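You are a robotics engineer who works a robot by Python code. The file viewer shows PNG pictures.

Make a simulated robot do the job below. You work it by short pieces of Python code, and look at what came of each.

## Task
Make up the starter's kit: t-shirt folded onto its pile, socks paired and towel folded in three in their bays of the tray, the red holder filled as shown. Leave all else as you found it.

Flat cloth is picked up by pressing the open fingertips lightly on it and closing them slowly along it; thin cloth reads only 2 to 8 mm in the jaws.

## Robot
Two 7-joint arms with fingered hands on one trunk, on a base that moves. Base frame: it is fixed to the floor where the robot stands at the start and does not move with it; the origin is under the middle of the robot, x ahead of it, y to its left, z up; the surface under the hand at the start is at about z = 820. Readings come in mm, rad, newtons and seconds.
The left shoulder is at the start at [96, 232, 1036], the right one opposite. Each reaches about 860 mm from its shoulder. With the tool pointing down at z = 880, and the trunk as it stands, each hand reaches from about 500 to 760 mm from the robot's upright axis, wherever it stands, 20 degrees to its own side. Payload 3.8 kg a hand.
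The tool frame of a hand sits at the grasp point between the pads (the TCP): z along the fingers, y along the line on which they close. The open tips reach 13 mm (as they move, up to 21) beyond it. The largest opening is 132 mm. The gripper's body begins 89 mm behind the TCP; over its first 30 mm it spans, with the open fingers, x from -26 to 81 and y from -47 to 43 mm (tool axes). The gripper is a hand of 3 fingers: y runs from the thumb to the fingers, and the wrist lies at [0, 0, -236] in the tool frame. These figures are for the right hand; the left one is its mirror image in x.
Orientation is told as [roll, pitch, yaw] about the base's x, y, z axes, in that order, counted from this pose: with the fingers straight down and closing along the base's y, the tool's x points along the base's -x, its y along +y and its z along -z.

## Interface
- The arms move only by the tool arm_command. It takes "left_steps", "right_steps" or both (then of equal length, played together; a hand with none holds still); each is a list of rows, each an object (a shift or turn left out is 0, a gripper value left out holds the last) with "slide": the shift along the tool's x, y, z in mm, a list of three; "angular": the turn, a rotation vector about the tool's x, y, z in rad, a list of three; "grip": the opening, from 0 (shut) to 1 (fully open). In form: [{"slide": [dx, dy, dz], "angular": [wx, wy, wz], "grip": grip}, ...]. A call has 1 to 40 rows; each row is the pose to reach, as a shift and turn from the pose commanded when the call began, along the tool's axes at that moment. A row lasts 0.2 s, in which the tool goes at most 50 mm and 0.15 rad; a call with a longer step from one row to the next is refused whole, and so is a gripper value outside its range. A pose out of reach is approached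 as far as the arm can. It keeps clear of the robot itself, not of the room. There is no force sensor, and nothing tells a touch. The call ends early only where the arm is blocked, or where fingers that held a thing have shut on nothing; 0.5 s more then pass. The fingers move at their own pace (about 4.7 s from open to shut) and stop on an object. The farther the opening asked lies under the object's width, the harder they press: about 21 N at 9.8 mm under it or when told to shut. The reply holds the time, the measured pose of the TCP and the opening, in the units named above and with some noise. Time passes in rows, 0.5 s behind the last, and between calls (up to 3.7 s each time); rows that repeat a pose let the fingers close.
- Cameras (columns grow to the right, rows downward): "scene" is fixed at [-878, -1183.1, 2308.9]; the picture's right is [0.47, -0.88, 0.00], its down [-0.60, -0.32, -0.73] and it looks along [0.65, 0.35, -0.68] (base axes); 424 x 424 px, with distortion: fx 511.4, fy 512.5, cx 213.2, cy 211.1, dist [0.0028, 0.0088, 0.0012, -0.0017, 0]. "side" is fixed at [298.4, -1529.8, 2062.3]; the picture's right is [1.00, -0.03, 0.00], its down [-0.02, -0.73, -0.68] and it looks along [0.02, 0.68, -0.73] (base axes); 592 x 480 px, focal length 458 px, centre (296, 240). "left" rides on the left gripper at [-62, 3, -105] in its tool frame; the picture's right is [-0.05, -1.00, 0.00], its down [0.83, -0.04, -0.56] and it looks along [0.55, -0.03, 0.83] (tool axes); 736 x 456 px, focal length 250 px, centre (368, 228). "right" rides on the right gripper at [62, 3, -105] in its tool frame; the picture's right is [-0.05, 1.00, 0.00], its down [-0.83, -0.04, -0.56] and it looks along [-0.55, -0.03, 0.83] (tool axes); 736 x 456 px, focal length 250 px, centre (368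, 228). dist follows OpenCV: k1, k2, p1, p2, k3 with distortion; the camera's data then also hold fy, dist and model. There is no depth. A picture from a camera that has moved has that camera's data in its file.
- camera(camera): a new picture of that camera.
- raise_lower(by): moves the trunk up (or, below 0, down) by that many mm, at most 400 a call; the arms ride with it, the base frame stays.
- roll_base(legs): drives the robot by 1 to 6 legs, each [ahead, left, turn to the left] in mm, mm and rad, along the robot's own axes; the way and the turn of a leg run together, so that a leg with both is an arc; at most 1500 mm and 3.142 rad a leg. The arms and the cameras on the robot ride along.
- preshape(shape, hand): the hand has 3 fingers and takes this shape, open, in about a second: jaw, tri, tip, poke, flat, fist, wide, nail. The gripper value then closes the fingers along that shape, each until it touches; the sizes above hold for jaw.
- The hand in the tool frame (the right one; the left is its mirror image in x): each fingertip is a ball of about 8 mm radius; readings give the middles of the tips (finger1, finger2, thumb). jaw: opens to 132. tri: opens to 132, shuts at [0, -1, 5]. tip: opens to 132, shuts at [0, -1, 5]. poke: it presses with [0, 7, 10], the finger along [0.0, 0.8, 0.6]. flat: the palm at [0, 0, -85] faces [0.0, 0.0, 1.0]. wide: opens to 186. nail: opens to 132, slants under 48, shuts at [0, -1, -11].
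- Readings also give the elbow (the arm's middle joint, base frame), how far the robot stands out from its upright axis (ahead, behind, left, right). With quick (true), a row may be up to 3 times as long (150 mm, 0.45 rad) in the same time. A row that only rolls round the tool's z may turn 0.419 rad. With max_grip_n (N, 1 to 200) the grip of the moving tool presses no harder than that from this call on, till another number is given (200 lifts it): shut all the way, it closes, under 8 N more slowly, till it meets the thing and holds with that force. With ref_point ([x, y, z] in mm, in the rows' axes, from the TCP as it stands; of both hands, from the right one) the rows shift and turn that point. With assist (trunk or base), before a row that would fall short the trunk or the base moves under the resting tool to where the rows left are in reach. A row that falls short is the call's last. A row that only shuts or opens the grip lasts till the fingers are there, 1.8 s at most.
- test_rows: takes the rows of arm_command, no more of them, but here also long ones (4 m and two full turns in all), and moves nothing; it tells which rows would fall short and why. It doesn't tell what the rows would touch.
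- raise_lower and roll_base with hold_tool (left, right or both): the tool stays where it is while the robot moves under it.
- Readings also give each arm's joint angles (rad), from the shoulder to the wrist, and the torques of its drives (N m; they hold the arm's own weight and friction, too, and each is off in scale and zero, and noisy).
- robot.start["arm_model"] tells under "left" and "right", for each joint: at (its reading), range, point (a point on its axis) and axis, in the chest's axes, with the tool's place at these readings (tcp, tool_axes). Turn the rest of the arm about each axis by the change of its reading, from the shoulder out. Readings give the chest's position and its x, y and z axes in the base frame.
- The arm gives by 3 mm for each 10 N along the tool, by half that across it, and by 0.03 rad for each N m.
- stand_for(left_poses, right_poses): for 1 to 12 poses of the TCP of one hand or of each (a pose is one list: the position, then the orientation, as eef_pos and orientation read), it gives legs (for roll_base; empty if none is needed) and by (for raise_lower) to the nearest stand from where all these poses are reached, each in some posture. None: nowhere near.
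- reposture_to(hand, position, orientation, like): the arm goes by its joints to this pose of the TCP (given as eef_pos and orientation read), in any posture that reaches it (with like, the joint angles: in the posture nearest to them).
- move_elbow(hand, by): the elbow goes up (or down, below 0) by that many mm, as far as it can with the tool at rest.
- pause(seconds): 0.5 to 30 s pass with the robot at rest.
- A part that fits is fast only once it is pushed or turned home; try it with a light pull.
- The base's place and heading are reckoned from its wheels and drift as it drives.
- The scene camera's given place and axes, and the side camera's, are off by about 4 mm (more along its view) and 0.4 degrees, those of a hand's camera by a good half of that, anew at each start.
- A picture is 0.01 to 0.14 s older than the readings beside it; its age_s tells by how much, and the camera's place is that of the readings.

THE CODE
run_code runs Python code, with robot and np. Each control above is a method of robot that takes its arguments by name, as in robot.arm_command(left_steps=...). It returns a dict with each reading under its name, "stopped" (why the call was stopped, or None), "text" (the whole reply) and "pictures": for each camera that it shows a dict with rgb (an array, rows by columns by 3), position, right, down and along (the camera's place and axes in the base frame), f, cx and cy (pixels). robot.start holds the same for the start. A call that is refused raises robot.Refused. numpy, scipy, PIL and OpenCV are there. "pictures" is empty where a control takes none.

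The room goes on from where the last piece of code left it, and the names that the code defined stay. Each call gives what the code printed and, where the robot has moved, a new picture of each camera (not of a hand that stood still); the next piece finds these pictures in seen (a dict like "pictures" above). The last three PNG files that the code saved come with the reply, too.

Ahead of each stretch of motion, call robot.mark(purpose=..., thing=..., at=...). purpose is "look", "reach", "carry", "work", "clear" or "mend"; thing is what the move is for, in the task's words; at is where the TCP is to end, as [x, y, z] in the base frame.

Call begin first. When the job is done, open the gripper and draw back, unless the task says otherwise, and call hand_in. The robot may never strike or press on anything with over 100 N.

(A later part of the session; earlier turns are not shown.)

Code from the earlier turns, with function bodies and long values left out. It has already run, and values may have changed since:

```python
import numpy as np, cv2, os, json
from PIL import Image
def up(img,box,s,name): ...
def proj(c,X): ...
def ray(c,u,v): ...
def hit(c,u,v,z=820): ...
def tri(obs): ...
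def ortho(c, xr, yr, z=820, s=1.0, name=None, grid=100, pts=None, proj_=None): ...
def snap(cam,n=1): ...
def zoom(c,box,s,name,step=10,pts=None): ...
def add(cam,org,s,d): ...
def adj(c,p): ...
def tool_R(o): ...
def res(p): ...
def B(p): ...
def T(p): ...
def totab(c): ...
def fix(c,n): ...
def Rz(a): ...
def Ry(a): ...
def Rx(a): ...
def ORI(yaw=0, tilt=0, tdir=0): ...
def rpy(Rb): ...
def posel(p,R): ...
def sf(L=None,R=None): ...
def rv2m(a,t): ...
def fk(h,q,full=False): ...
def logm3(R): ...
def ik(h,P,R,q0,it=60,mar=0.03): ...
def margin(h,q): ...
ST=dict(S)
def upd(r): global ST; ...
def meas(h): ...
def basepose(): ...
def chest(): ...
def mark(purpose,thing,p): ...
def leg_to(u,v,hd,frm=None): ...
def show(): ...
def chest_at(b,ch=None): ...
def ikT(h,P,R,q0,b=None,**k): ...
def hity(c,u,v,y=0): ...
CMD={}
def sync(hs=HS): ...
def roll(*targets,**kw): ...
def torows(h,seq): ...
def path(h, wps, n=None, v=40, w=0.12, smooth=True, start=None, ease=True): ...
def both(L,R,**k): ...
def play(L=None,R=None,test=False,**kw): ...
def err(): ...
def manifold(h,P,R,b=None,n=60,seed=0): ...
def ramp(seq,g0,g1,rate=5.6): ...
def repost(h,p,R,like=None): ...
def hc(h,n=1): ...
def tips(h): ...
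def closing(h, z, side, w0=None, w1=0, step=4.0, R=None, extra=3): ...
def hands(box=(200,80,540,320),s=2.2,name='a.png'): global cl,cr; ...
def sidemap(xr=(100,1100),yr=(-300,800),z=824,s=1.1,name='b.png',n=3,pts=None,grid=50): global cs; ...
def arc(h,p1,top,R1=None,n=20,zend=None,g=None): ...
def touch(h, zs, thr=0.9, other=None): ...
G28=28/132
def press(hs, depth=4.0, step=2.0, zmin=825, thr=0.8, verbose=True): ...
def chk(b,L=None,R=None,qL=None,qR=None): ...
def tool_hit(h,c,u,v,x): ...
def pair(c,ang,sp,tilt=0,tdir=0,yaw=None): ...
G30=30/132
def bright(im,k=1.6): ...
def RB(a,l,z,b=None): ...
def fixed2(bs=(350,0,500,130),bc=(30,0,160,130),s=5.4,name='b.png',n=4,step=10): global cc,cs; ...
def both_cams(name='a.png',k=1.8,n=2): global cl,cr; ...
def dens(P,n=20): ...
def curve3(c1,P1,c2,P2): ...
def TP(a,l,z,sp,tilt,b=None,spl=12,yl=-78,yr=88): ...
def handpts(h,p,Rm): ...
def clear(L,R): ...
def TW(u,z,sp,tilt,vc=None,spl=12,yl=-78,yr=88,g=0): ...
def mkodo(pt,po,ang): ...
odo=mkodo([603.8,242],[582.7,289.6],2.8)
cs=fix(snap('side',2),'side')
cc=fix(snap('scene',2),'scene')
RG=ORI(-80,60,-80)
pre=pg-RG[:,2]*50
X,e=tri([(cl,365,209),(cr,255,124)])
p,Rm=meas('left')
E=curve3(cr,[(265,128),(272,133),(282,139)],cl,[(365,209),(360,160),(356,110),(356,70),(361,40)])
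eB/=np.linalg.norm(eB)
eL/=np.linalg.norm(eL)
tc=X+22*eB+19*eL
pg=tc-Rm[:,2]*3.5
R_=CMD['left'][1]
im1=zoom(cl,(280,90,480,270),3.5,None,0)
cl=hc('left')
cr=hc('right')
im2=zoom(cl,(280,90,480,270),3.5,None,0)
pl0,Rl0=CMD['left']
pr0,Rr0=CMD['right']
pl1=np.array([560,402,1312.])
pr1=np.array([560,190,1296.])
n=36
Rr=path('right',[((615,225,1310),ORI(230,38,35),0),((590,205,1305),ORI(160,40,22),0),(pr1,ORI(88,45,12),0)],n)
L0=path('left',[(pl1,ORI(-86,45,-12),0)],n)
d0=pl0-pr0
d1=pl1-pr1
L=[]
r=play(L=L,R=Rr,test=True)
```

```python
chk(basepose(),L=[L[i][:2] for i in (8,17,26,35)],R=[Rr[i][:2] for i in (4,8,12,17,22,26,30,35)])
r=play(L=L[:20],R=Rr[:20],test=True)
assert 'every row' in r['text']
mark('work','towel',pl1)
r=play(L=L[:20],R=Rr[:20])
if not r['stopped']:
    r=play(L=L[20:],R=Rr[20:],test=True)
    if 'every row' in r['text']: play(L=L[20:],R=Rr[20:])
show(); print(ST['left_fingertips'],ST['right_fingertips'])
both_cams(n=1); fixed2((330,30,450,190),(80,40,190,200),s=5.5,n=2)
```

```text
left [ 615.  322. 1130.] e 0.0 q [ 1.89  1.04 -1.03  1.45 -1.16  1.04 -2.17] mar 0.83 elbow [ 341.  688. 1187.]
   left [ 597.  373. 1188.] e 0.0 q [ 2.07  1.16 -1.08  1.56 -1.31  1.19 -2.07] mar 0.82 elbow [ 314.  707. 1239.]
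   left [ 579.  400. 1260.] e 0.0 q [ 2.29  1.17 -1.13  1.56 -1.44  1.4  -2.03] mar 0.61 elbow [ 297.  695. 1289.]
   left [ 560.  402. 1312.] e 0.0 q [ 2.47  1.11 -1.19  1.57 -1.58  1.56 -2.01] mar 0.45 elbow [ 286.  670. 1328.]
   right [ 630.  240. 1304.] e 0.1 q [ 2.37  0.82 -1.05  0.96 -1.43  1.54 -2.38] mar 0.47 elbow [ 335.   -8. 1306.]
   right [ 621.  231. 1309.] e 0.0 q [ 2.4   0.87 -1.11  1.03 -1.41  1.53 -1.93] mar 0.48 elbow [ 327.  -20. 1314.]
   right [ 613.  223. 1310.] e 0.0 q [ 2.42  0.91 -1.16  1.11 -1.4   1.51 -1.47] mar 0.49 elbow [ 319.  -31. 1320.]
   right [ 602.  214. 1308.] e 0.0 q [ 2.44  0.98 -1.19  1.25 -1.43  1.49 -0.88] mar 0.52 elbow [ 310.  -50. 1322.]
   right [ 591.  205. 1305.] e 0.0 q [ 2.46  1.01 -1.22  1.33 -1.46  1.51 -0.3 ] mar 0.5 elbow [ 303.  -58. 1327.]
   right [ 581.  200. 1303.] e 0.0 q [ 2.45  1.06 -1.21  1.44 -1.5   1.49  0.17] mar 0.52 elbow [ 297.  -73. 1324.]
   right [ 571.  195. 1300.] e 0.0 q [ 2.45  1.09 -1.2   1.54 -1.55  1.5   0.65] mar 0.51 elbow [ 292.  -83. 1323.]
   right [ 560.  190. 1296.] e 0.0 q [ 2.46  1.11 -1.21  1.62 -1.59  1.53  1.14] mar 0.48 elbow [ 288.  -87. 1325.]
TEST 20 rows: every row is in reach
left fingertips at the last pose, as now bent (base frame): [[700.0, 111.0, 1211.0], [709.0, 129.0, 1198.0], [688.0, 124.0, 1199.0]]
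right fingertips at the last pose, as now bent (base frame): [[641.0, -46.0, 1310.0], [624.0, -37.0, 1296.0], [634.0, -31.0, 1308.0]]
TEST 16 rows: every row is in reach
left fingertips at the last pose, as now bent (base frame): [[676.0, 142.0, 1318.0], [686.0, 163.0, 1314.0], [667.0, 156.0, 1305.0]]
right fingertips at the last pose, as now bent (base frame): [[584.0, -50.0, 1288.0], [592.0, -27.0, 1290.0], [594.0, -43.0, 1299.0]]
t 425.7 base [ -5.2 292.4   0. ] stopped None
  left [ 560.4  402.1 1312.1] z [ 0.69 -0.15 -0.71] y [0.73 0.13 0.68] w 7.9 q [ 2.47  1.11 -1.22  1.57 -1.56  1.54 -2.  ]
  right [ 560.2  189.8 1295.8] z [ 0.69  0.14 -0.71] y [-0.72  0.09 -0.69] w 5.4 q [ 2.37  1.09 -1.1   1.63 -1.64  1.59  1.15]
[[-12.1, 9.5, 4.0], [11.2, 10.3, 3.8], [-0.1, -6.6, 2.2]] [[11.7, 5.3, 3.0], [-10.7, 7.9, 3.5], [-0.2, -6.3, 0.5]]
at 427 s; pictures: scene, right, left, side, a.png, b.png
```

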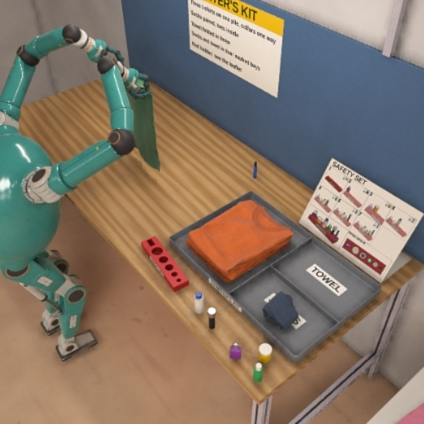

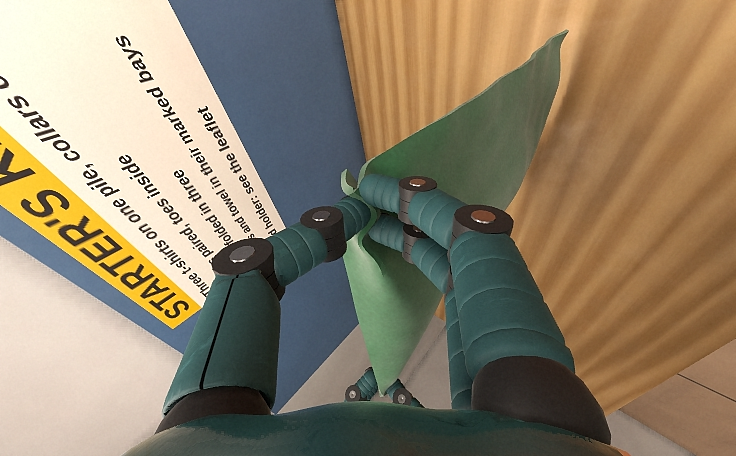

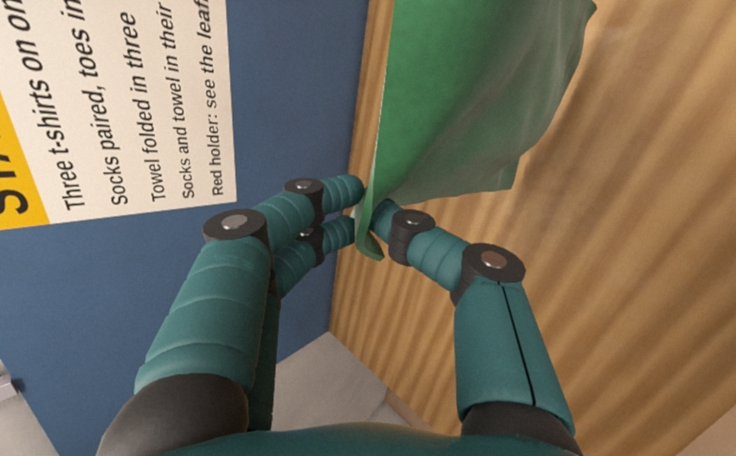

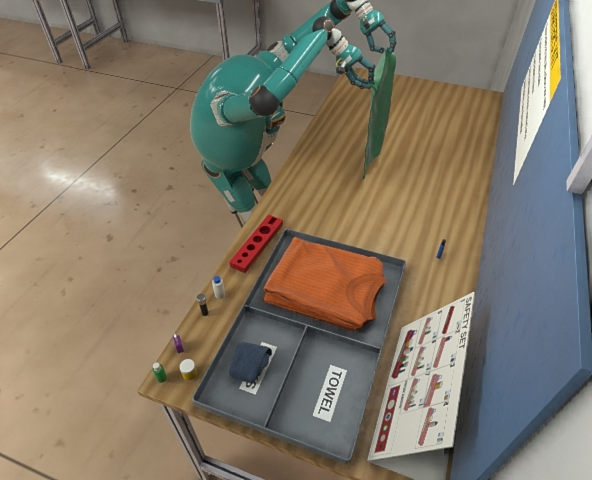

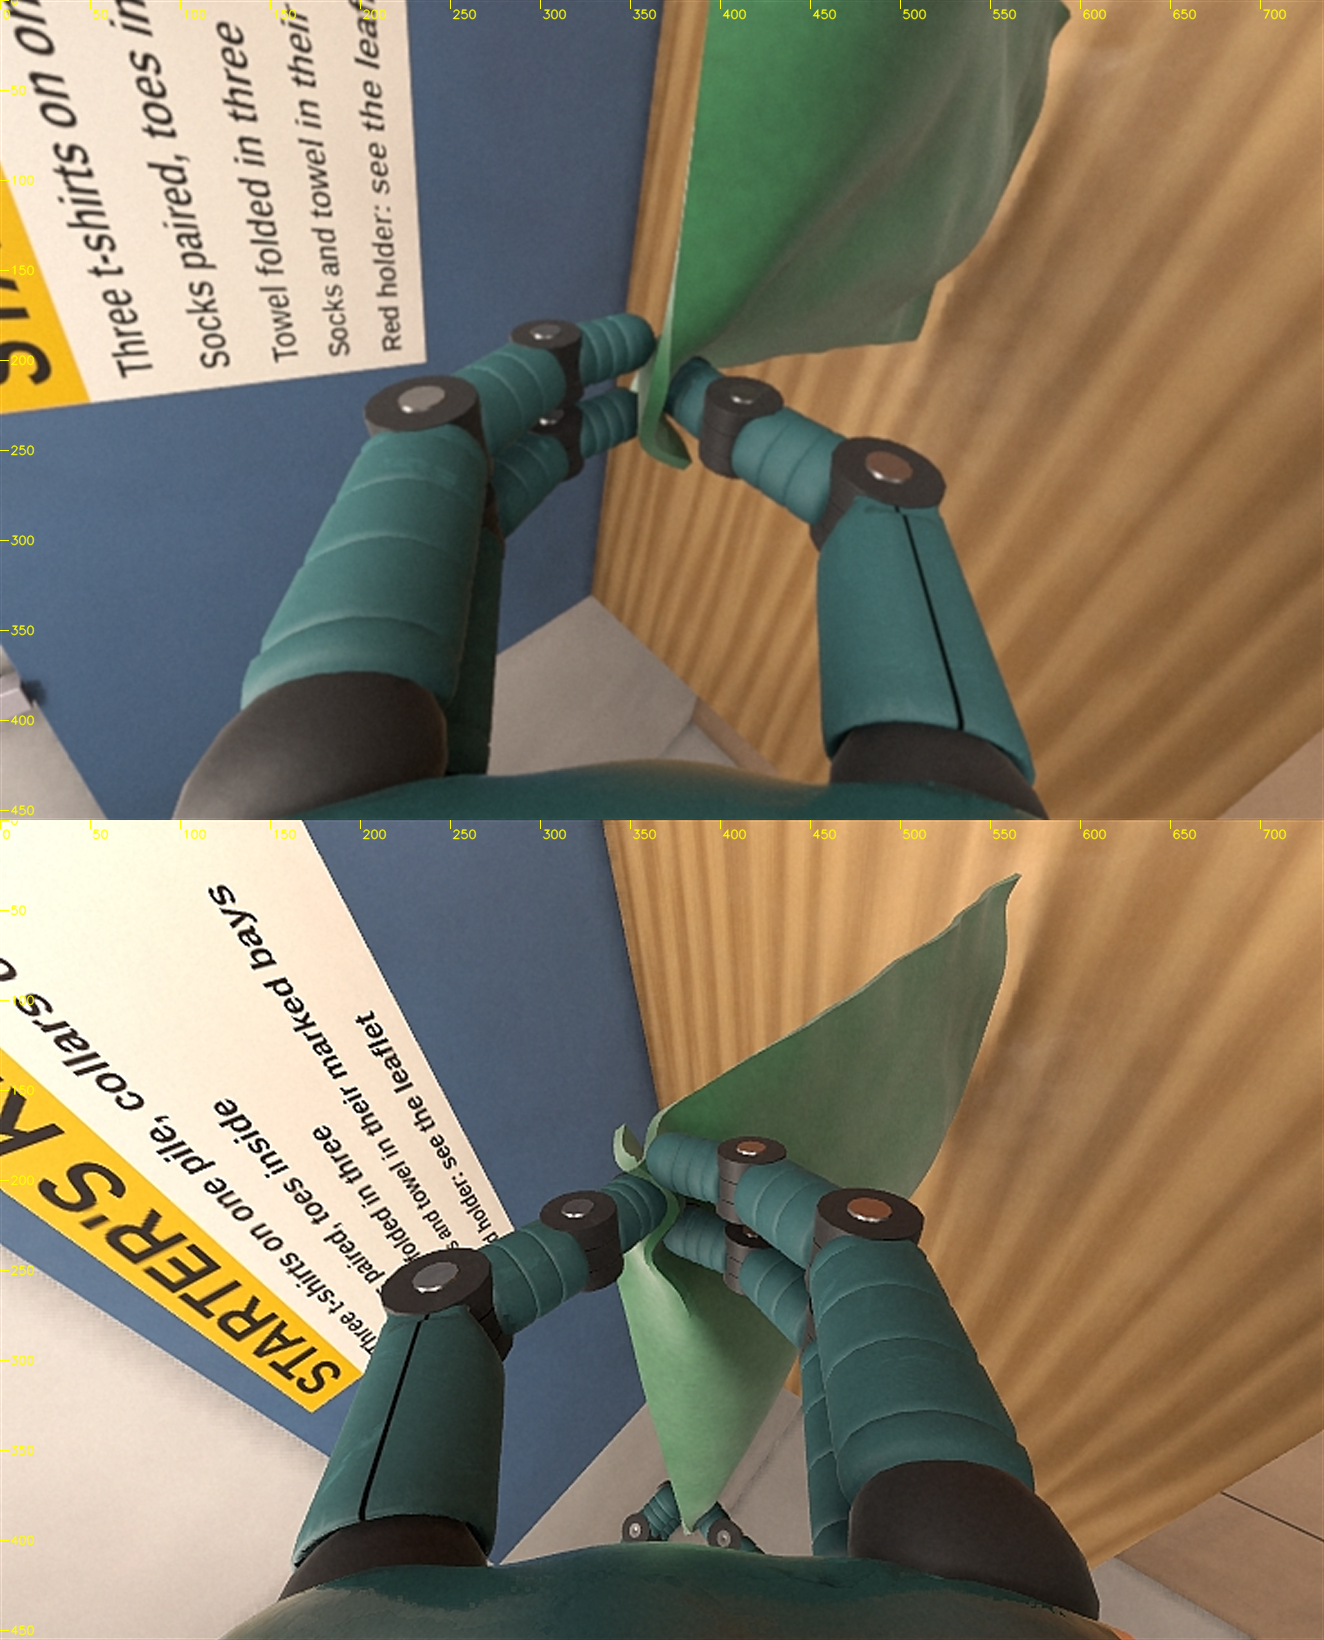

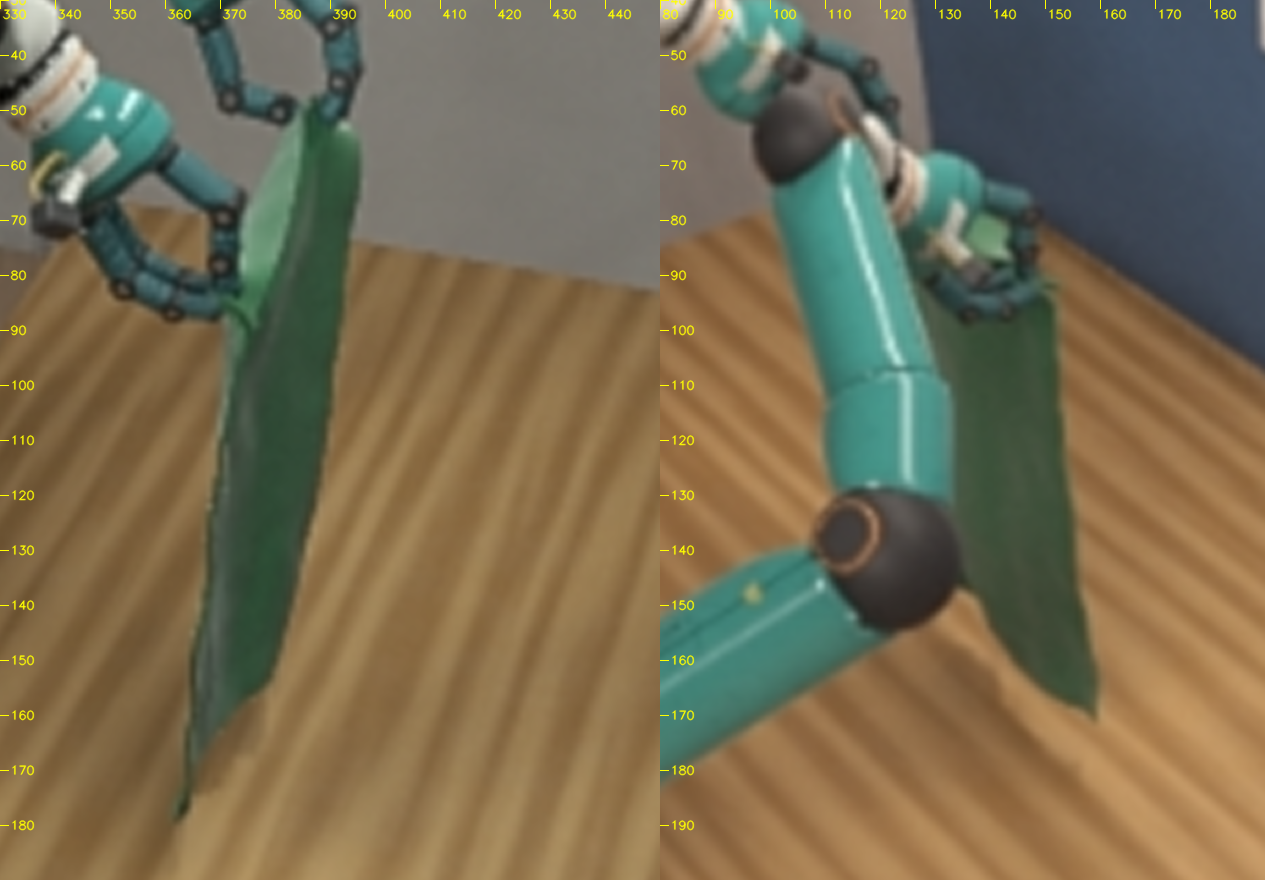

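```python
print('BR',tri([(odo(cs),362,180),(odo(cc),159.3,172)]),tri([(odo(cs),362,180),(odo(cc),159.3,172),(cr,566,31)]))
print('BL',tri([(odo(cs),379,153.5),(cl,509,188)]))
mark('carry','towel',(305,150,1305))
r=roll((-260,150,1.5)); print(r['stopped']); sync(); show()
both_cams(n=1); fixed2((250,50,400,220),(20,70,170,240),s=5,n=2)
print(ST['left_fingertips'],ST['right_fingertips'])
```

```text
BR (array([576.59254667, 177.48057125, 881.84425645]), array([0.6, 0.6])) (array([580.42914011, 178.80477918, 881.7694129 ]), array([3.9, 3.5, 7. ]))
BL (array([585.57657824, 439.28218743, 840.1073752 ]), array([10.6, 10.6]))
None
t 429.1 base [-255.3  144.4    2. ] stopped None
  left [ 304.4  269.7 1312.4] z [ 0.7  -0.13 -0.71] y [0.72 0.15 0.68] w 7.9 q [ 2.47  1.11 -1.22  1.58 -1.57  1.53 -2.  ]
  right [ 310.7   57.9 1296.4] z [ 0.69  0.17 -0.7 ] y [-0.72  0.07 -0.69] w 5.4 q [ 2.37  1.09 -1.09  1.64 -1.64  1.59  1.15]
[[-12.1, 9.5, 4.0], [11.2, 10.3, 3.8], [-0.1, -6.6, 2.2]] [[11.7, 5.3, 3.0], [-10.7, 7.9, 3.5], [-0.2, -6.3, 0.5]]
at 431 s; pictures: scene, right, left, side, a.png, b.png
```

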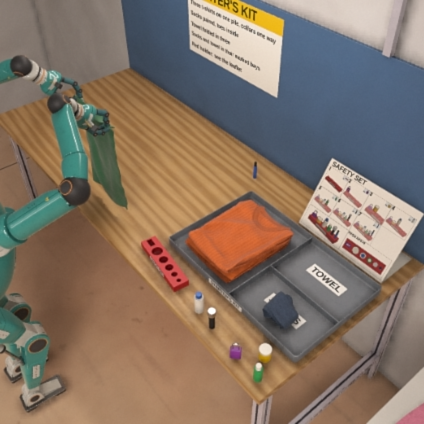

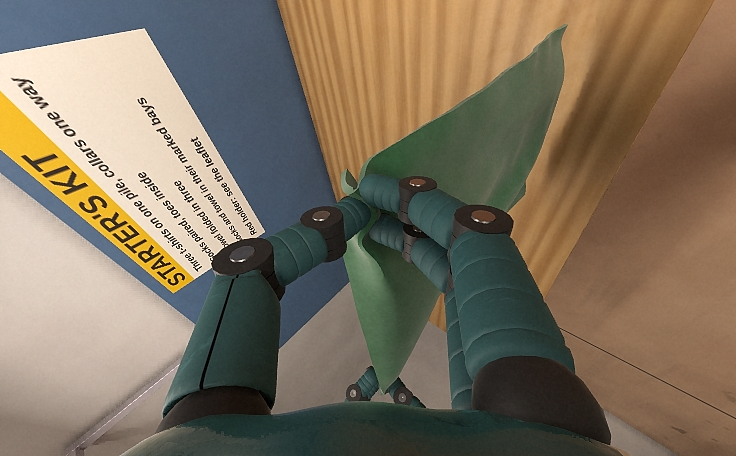

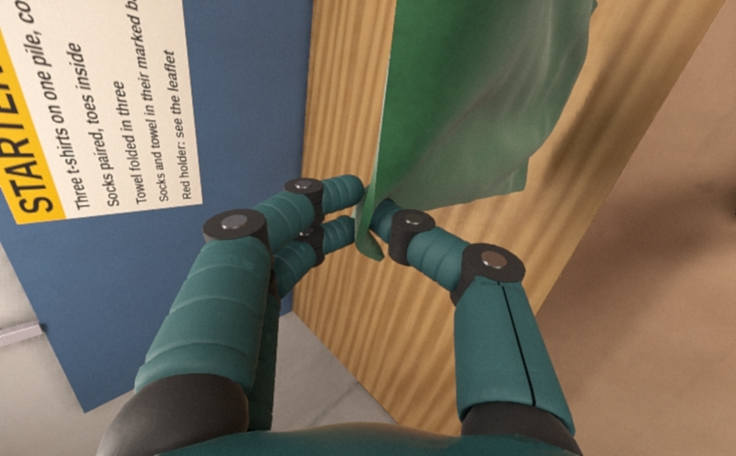

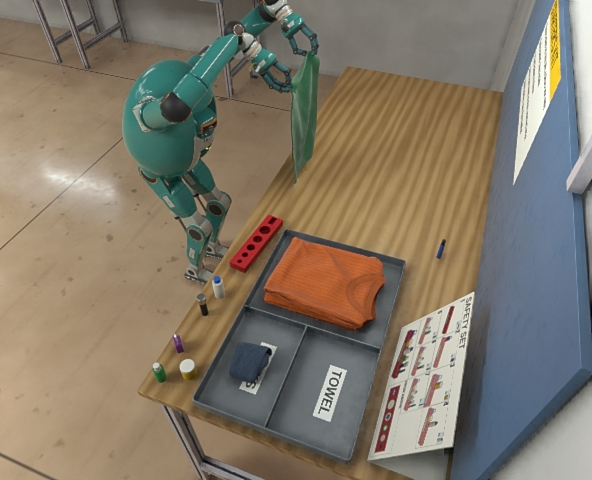

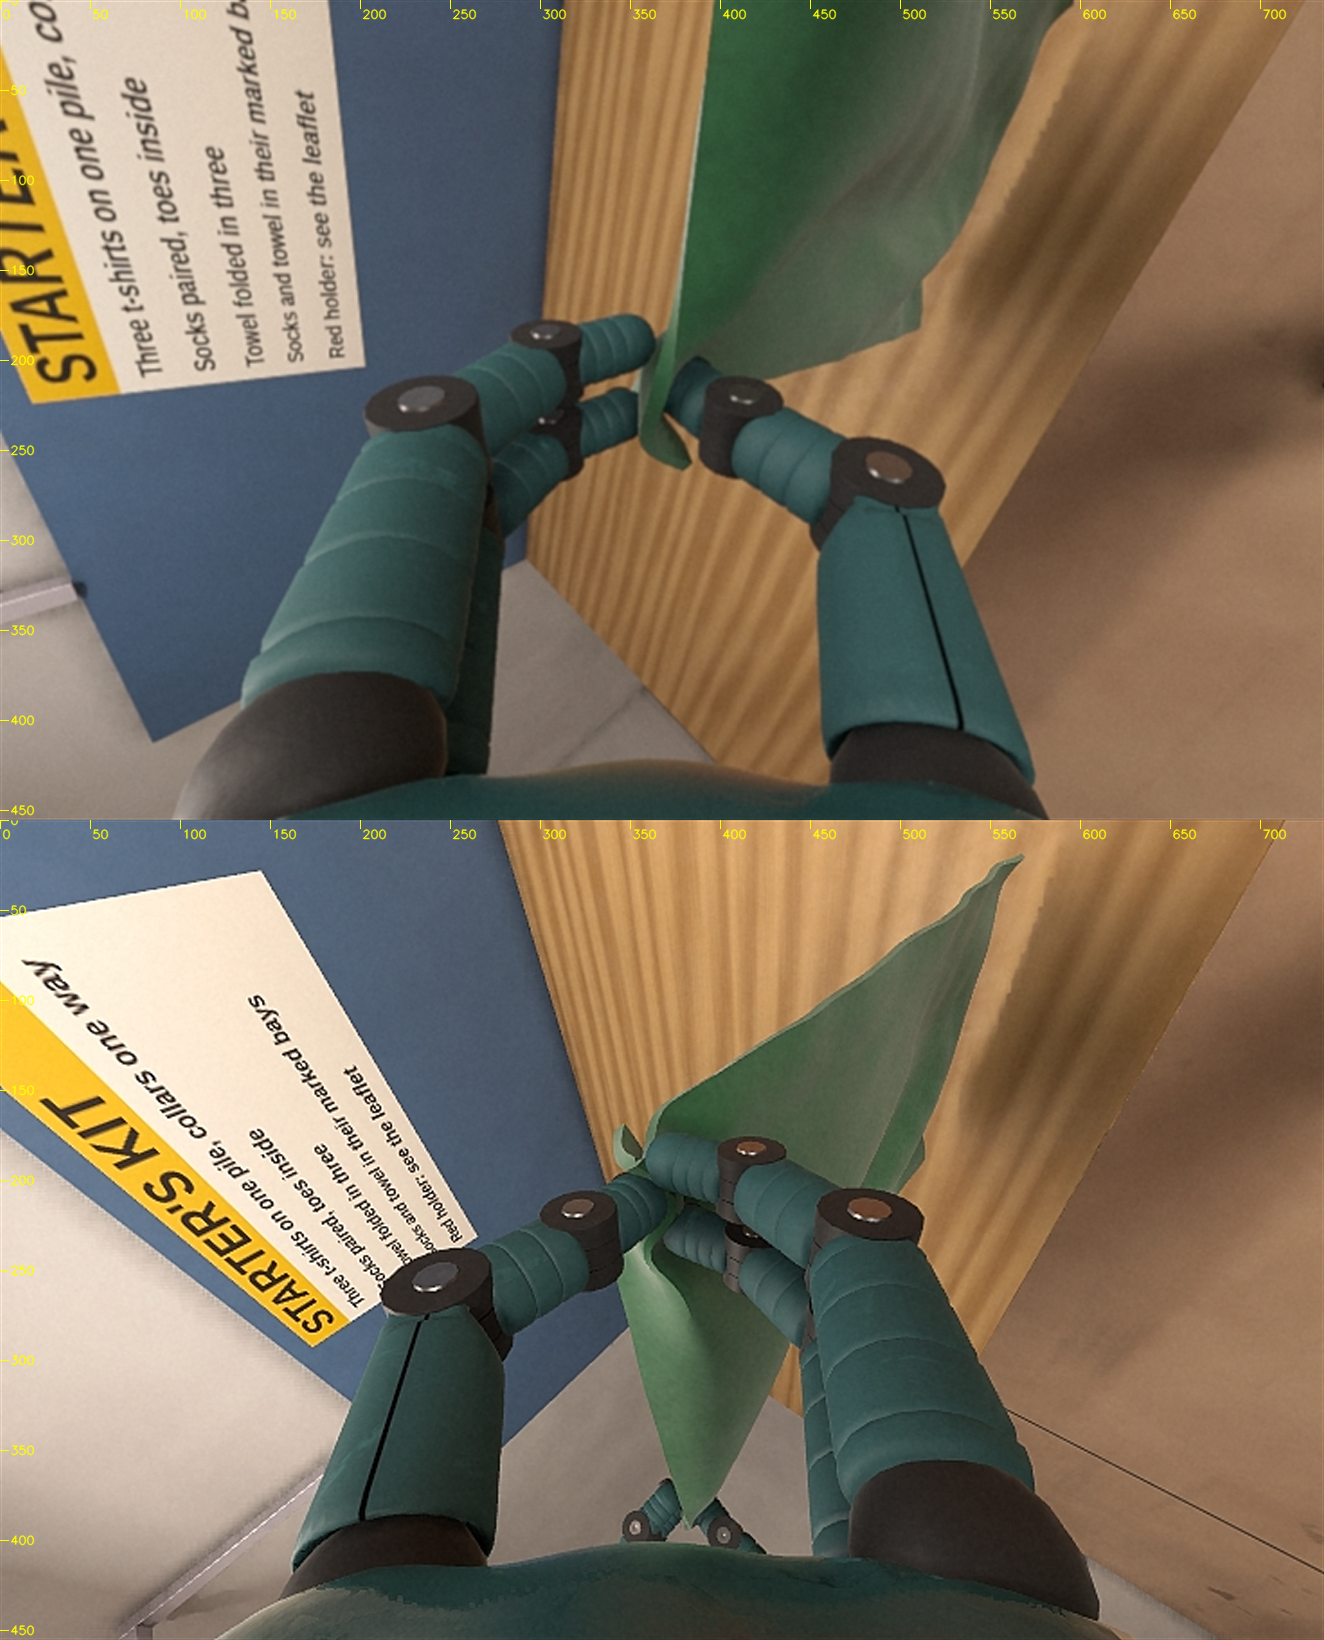

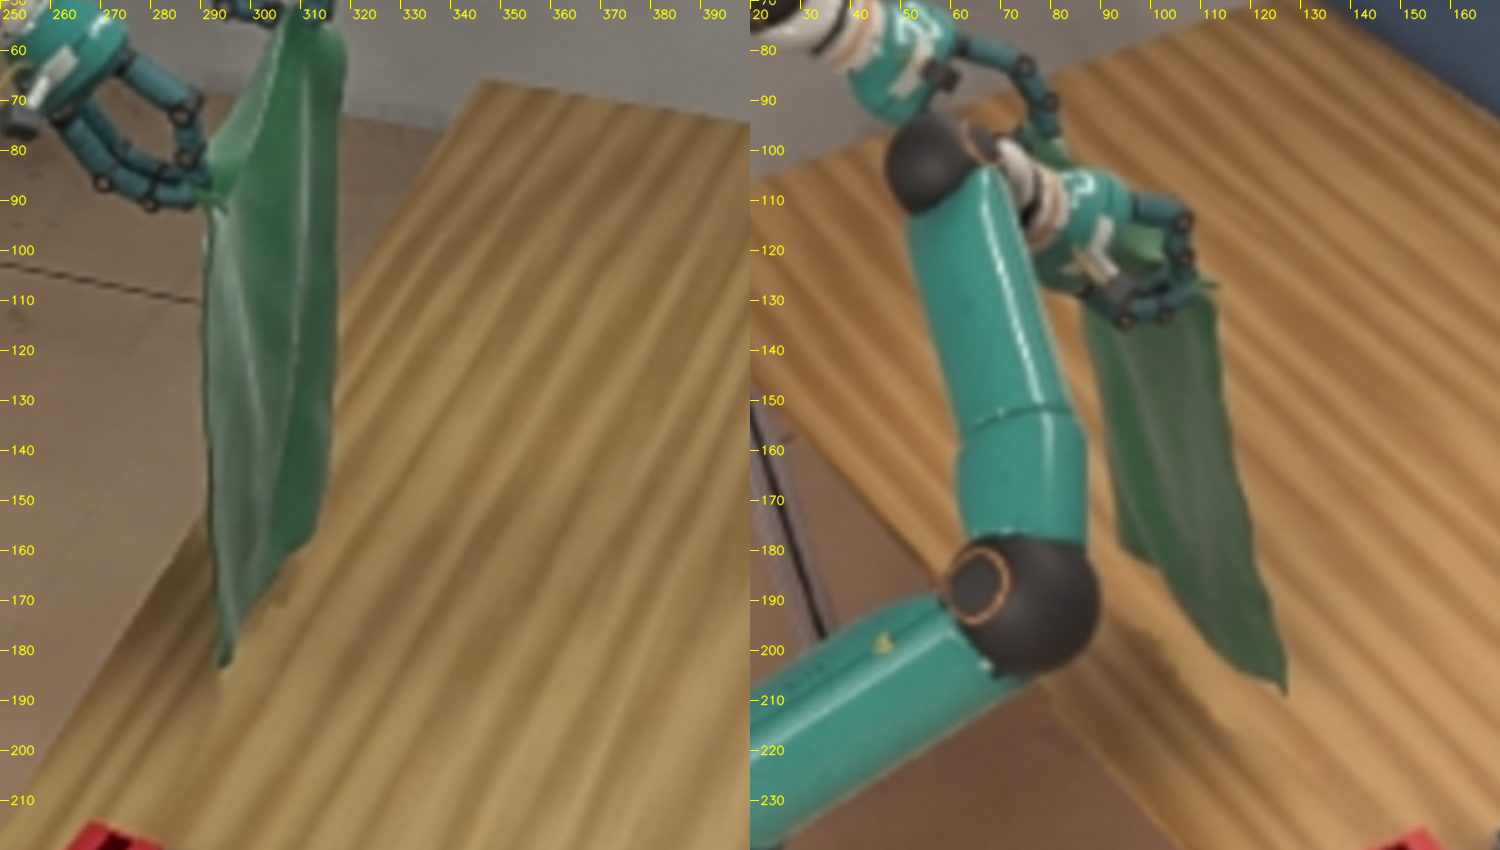

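```python
gr=tri([(cs,291,87),(cc,108.5,127.5)]); gl=tri([(cs,309,54),(cc,77.5,97)])
print(gr,tips('right').mean(0)); print(gl,tips('left').mean(0))
print('BR',tri([(cs,294,184),(cc,127.5,209)]),'BL',tri([(cs,311.5,158),(cc,94,180)]),tri([(cs,307,161),(cc,94,180)]))
for c,ps in [(cl,[(725,0),(534,315)]),(cr,[(714,0),(547,290)])]:
    print([np.round(hit(c,*p,822)) for p in ps])
print(tri([(cl,511,182),(cr,513,190)]), tri([(cl,511,155),(cr,513,176)]))
```

```text
(array([ 333.59743774,   24.25930791, 1286.22055901]), array([5.3, 5.3])) [ 310.62337921   58.22269589 1293.12608944]
(array([ 326.3594162 ,  227.29810557, 1315.67616836]), array([0.3, 0.3])) [ 309.90246464  269.5880051  1313.11149613]
BR (array([347.54687045,   5.95087284, 887.93554848]), array([0.6, 0.6])) BL (array([338.62366615, 257.49618155, 861.90024081]), array([21.1, 21.1])) (array([329.68330979, 230.00149089, 873.62128746]), array([29.9, 29.9]))
[array([212.,  18., 822.]), array([195., 544., 822.])]
[array([221.,  36., 822.]), array([202., 602., 822.])]
(array([335.11859383, 292.03115883, 898.77344157]), array([2.6, 2.6])) (array([342.27766862, 248.1929307 , 924.21554079]), array([2.8, 2.8]))
at 431 s; pictures: none, as the robot has not moved
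```

```python
def TQ(a,z,tilt,dzL=0,dzR=0,daL=0,daR=0,sp=211,l=0,yl=-86,yr=88,g=0,spl=12):
    h=basepose()[2]
    return (RB(a+daL,l+sp/2,z+dzL),ORI(h+yl,tilt,h-spl),g),(RB(a+daR,l-sp/2,z+dzR),ORI(h+yr,tilt,h+spl),g)
k=dict(dzL=-6,dzR=-15)
W1=[TQ(480,1268,45,**k)]
W2=[TQ(528,1244,45,**k),TQ(611,1205,45,**k),TQ(721,1115,47,**k),TQ(812,1002,52,**k),TQ(846,958,54,**k)]
L1,R1=both([w[0] for w in W1],[w[1] for w in W1],v=14)
n=path('left',[w[0] for w in W2],'?',v=24,start=L1[-1])
L2=path('left',[w[0] for w in W2],n,start=L1[-1]); R2=path('right',[w[1] for w in W2],n,start=R1[-1])
r=play(L=L1+L2,R=R1+R2,test=True)
assert 'every row' in r['text']
mark('work','towel',W2[-1][1][0])
play(L=L1+L2,R=R1+R2); show(); both_cams(); fixed2((260,100,410,230),(70,110,220,240),s=5)
print(ST['left_fingertips'],ST['right_fingertips'])
```

```text
TEST 33 rows: every row is in reach
left fingertips at the last pose, as now bent (base frame): [[653.0, 19.0, 959.0], [663.0, 41.0, 954.0], [647.0, 32.0, 945.0]]
right fingertips at the last pose, as now bent (base frame): [[572.0, -175.0, 935.0], [578.0, -151.0, 937.0], [580.0, -167.0, 947.0]]
t 439.9 base [-255.6  144.3    2. ] stopped None
  left [586.6 280.  950.9] z [ 0.79 -0.14 -0.59] y [0.61 0.17 0.78] w 7.9 q [ 1.82  0.6  -1.4   0.76 -1.98  0.6  -2.26]
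  right [594.7  68.8 942.5] z [ 0.79  0.19 -0.59] y [-0.61  0.1  -0.79] w 5.4 q [ 1.77  0.57 -1.28  0.74 -2.08  0.63  0.84]
[[-12.1, 9.5, 4.0], [11.2, 10.3, 3.8], [-0.2, -7.1, 0.5]] [[11.7, 5.3, 3.0], [-10.7, 7.9, 3.5], [-0.2, -6.3, 0.5]]
at 440 s; pictures: scene, right, left, side, a.png, b.png
```

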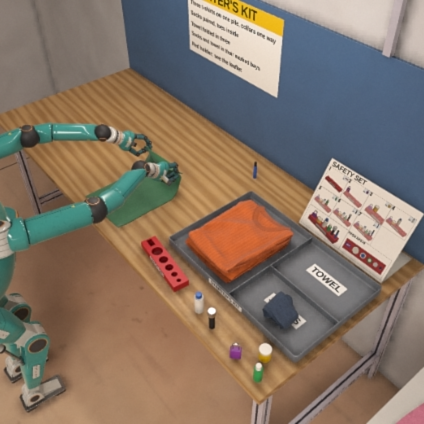

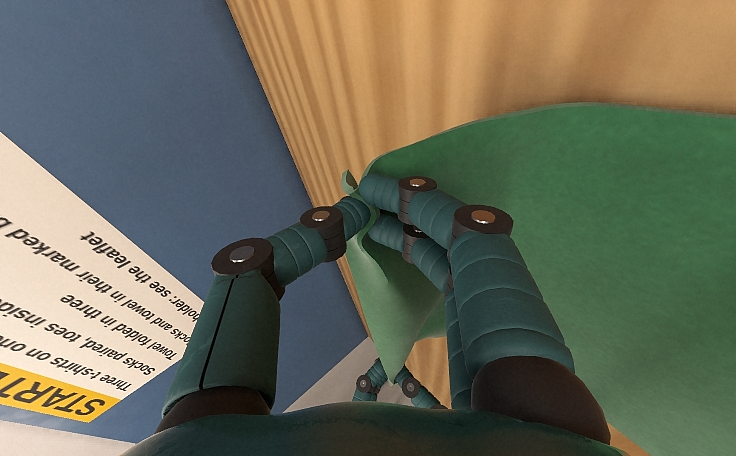

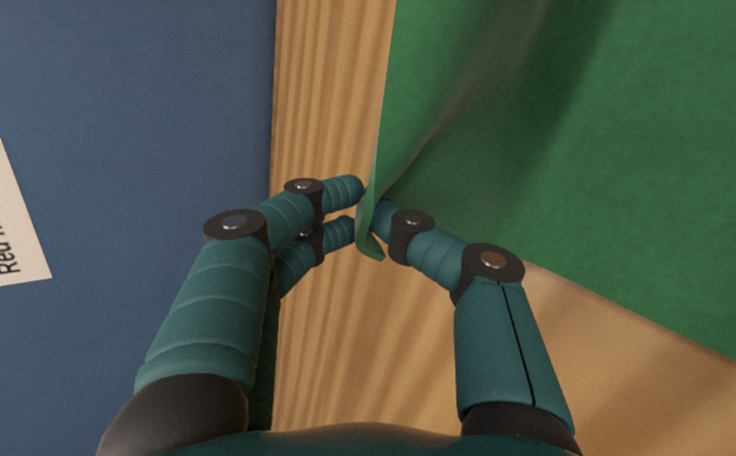

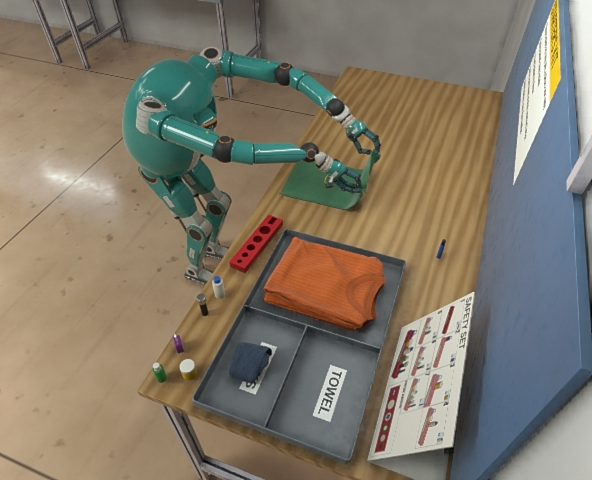

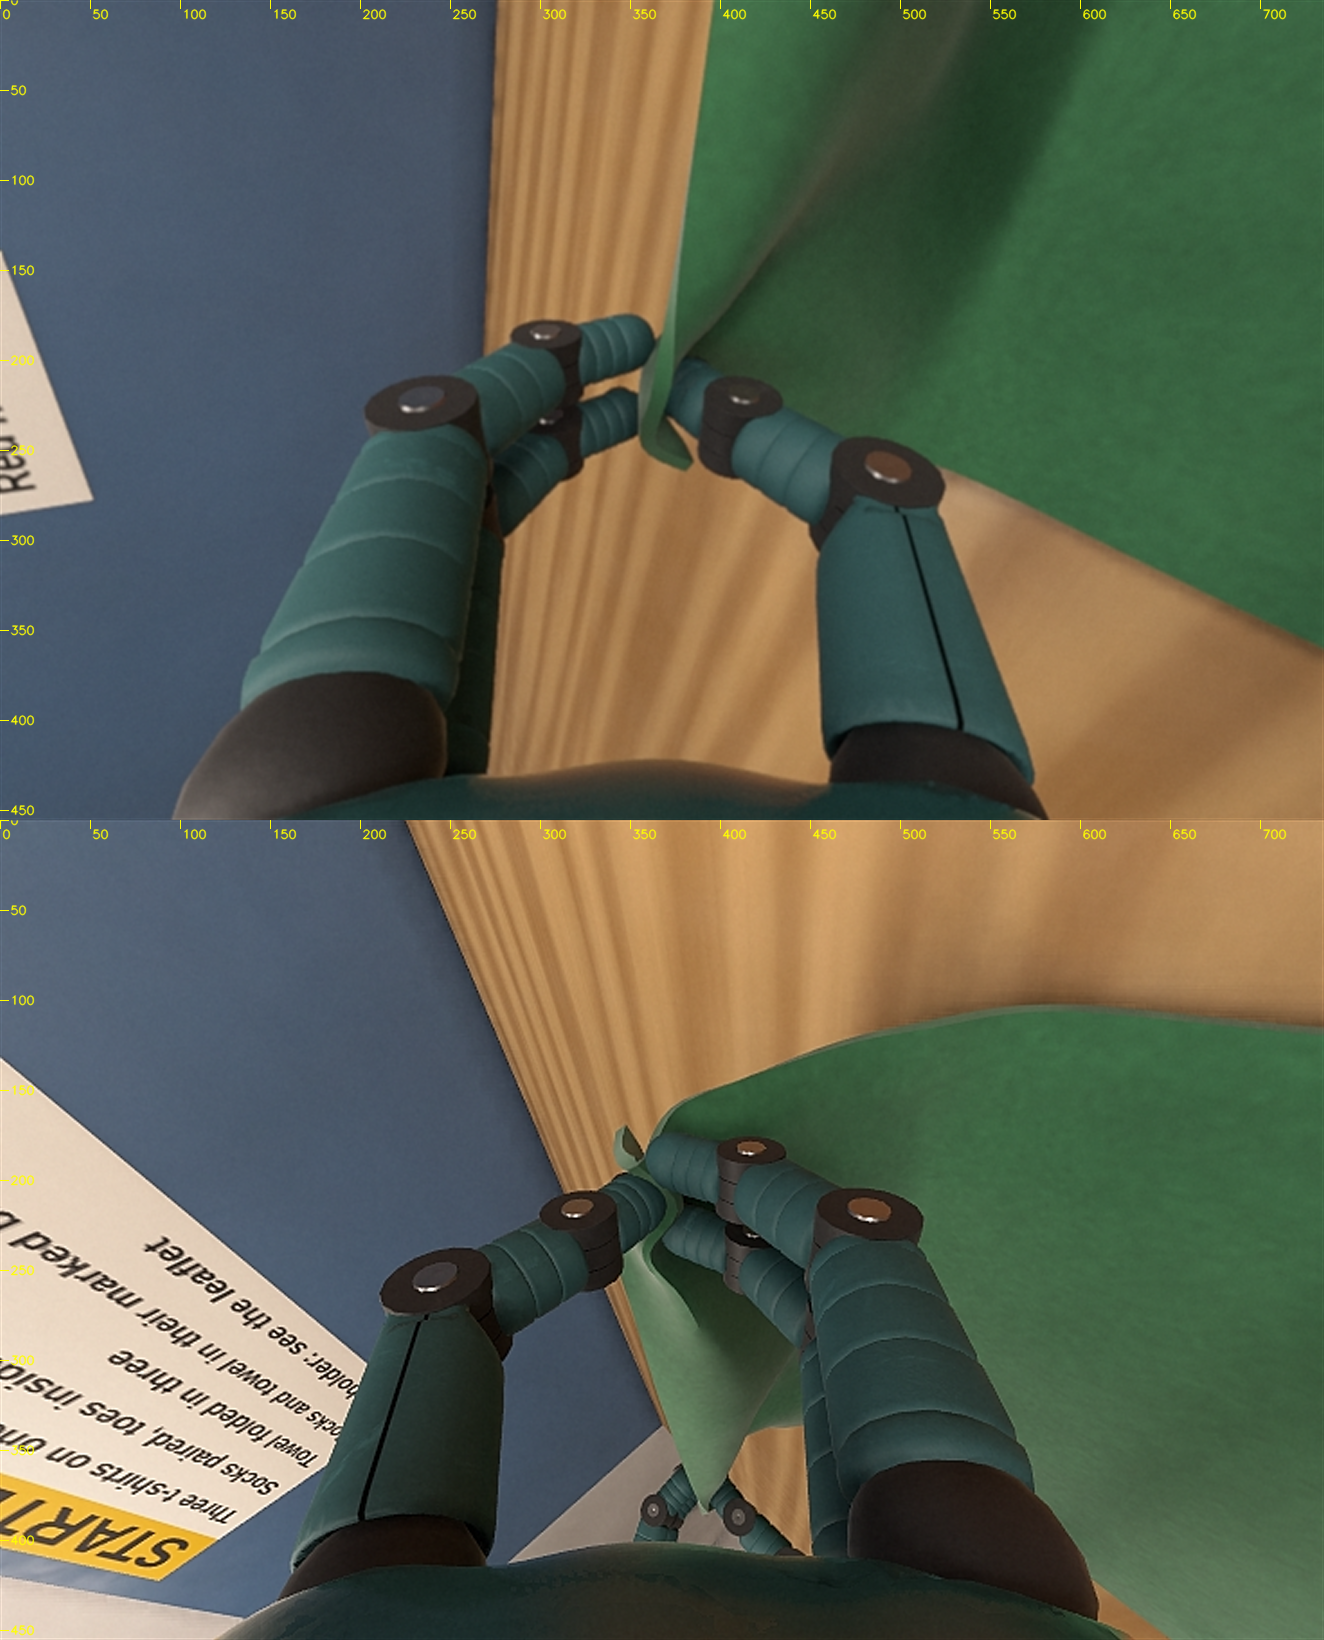

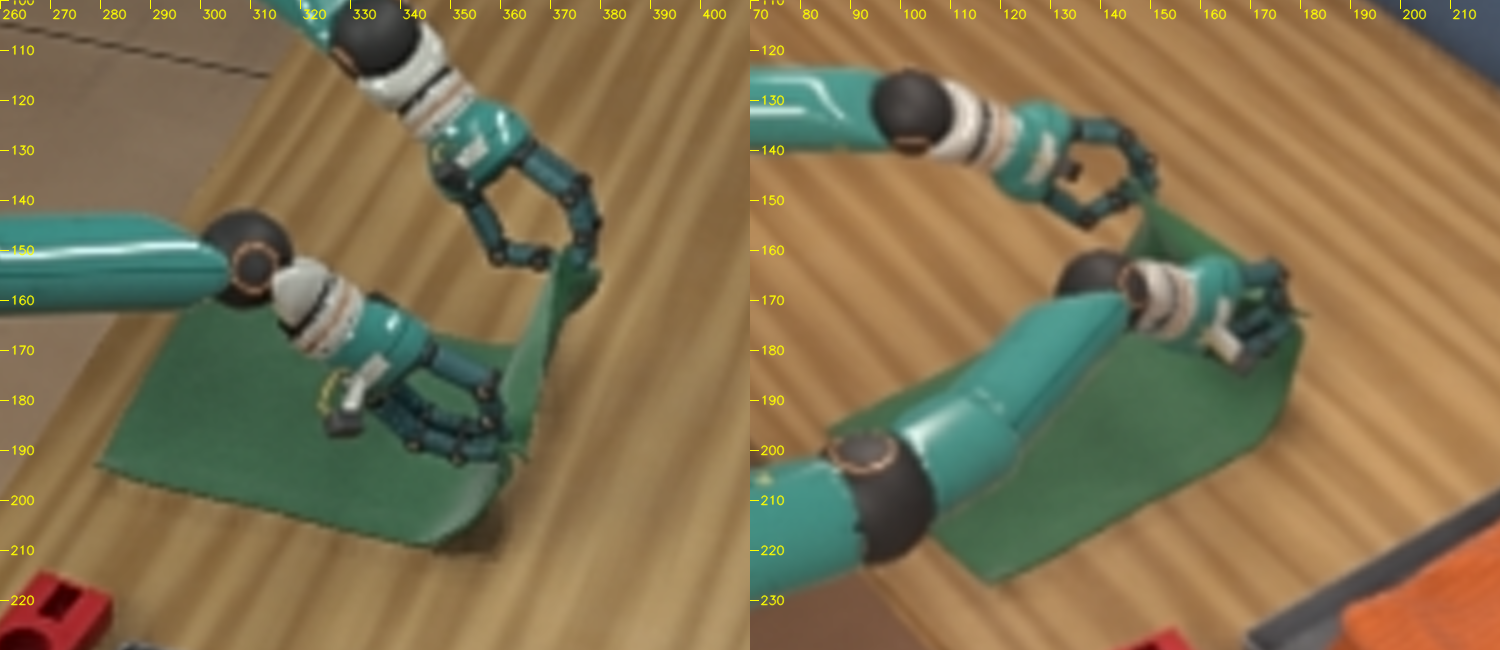

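```python
cl=hc('left',2);cr=hc('right',2); cs=fix(snap('side',6),'side'); cc=fix(snap('scene',6),'scene')
gr=tri([(cs,360.5,189),(cc,177.5,174)]); gl=tri([(cs,374,151.5),(cc,148,148)])
print(gr,tips('right').mean(0)); print(gl,tips('left').mean(0))
print('tail R',hit(cs,279,193,825),hit(cc,118.5,226.5,825),'tail L',hit(cc,85,196.5,825))
print('R edge',hit(cs,310,201,824),hit(cs,345,209.5,824),hit(cc,150,211,824),hit(cc,168,201.5,824))
print('R edge handcam',[np.round(hit(cr,*p,825)) for p in [(735,115),(680,108),(630,104)]])
print('L edge handcam',[np.round(hit(cl,*p,825)) for p in [(735,358),(650,318),(560,276)]],[np.round(hit(cr,*p,825)) for p in [(650,455),(612,425)]])
odo=mkodo((gr[0][:2]+gl[0][:2])/2,(tips('right').mean(0)[:2]+tips('left').mean(0)[:2])/2,2.3)
ortho(odo(cs),(180,700),(-20,380),z=824,s=2,name='a.png',grid=50)
print([np.round(hit(odo(c),*p,825)) for c,p in [(cs,(279,193)),(cc,(118.5,226.5)),(cc,(85,196.5)),(cs,(345,209.5))]])
```

```text
(array([612.38448865,  16.03089511, 931.36364257]), array([1.5, 1.5])) [595.14732209  69.18822651 939.2704395 ]
(array([606.7353085 , 231.7889944 , 952.79115965]), array([2.6, 2.6])) [591.39372862 279.9402517  952.63113978]
tail R [282.48127195   2.23347287 825.        ] [292.09005324   0.87099652 825.        ] tail L [277.59336284 257.97861022 825.        ]
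R edge [417.64437925   1.39504555 824.        ] [563.93971686   2.28496776 824.        ] [446.26938211  -2.77184089 824.        ] [541.17041077  -2.1025374  824.        ]
R edge handcam [array([510.,  47., 825.]), array([525.,  47., 825.]), array([541.,  48., 825.])]
L edge handcam [array([446., 300., 825.]), array([476., 302., 825.]), array([520., 305., 825.])] [array([403., 315., 825.]), array([430., 316., 825.])]
[array([271.,  40., 825.]), array([281.,  39., 825.]), array([256., 295., 825.]), array([553.,  50., 825.])]
at 440 s; pictures: a.png
```

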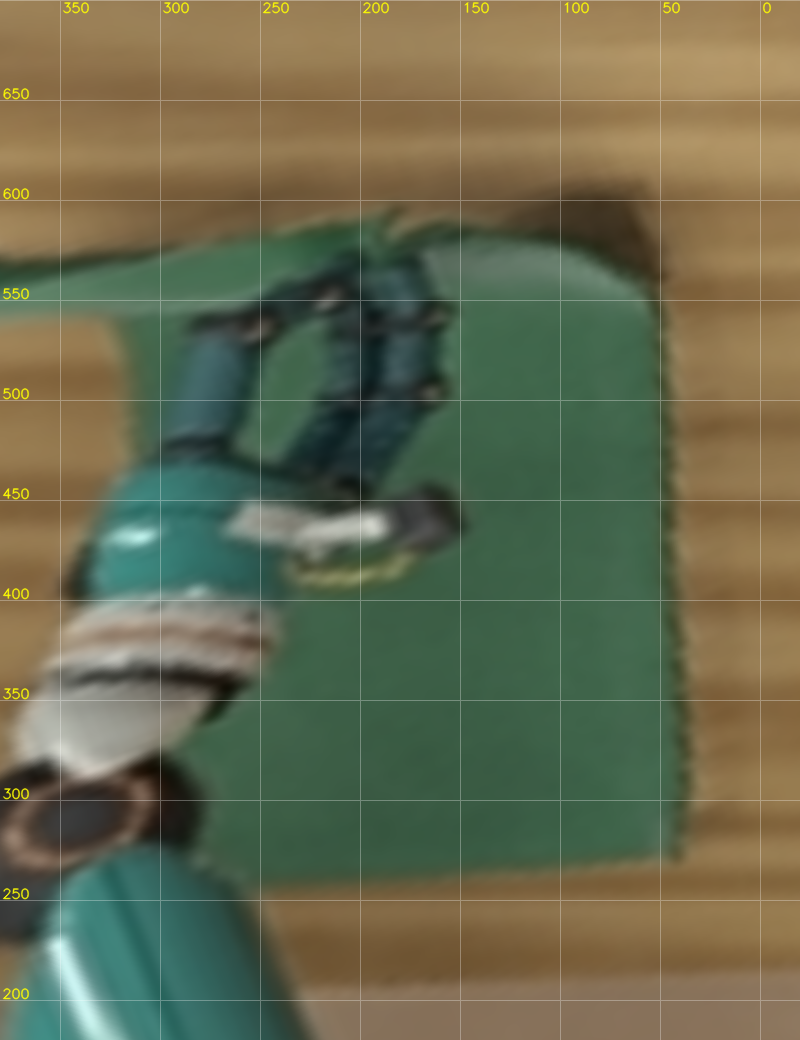

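```python
W=[TQ(818,952,48,dzL=-6,dzR=-14,daR=3,l=1),TQ(764,916,40,dzL=-3,dzR=-10,daR=10,l=2),TQ(727,878,34,dzL=-1,dzR=-4,daR=18,l=2),TQ(710,855,32,daR=22,l=2)]
L,R=both([w[0] for w in W],[w[1] for w in W],v=14,w=0.06)
r=play(L=L,R=R,test=True)
assert 'every row' in r['text']
mark('work','towel',W[-1][1][0])
play(L=L,R=R); show(); both_cams(); fixed2((265,120,385,230),(80,130,200,240),s=6)
ortho(odo(cs),(180,700),(-20,380),z=826,s=2,name='c.png',grid=50)
```

```text
TEST 15 rows: every row is in reach
left fingertips at the last pose, as now bent (base frame): [[528.0, 68.0, 858.0], [537.0, 90.0, 855.0], [517.0, 83.0, 850.0]]
right fingertips at the last pose, as now bent (base frame): [[463.0, -132.0, 848.0], [469.0, -109.0, 849.0], [475.0, -125.0, 857.0]]
t 443.5 base [-255.6  144.3    2. ] stopped None
  left [450.8 276.5 855. ] z [ 0.52 -0.1  -0.85] y [0.85 0.13 0.51] w 7.9 q [ 1.78  0.79 -1.49  1.28 -1.93  0.91 -2.02]
  right [480.5  67.3 855.5] z [ 0.52  0.13 -0.85] y [-0.85  0.03 -0.52] w 5.4 q [ 1.72  0.7  -1.35  1.13 -1.96  0.96  0.96]
at 444 s; pictures: scene, right, left, side, a.png, b.png, c.png
```

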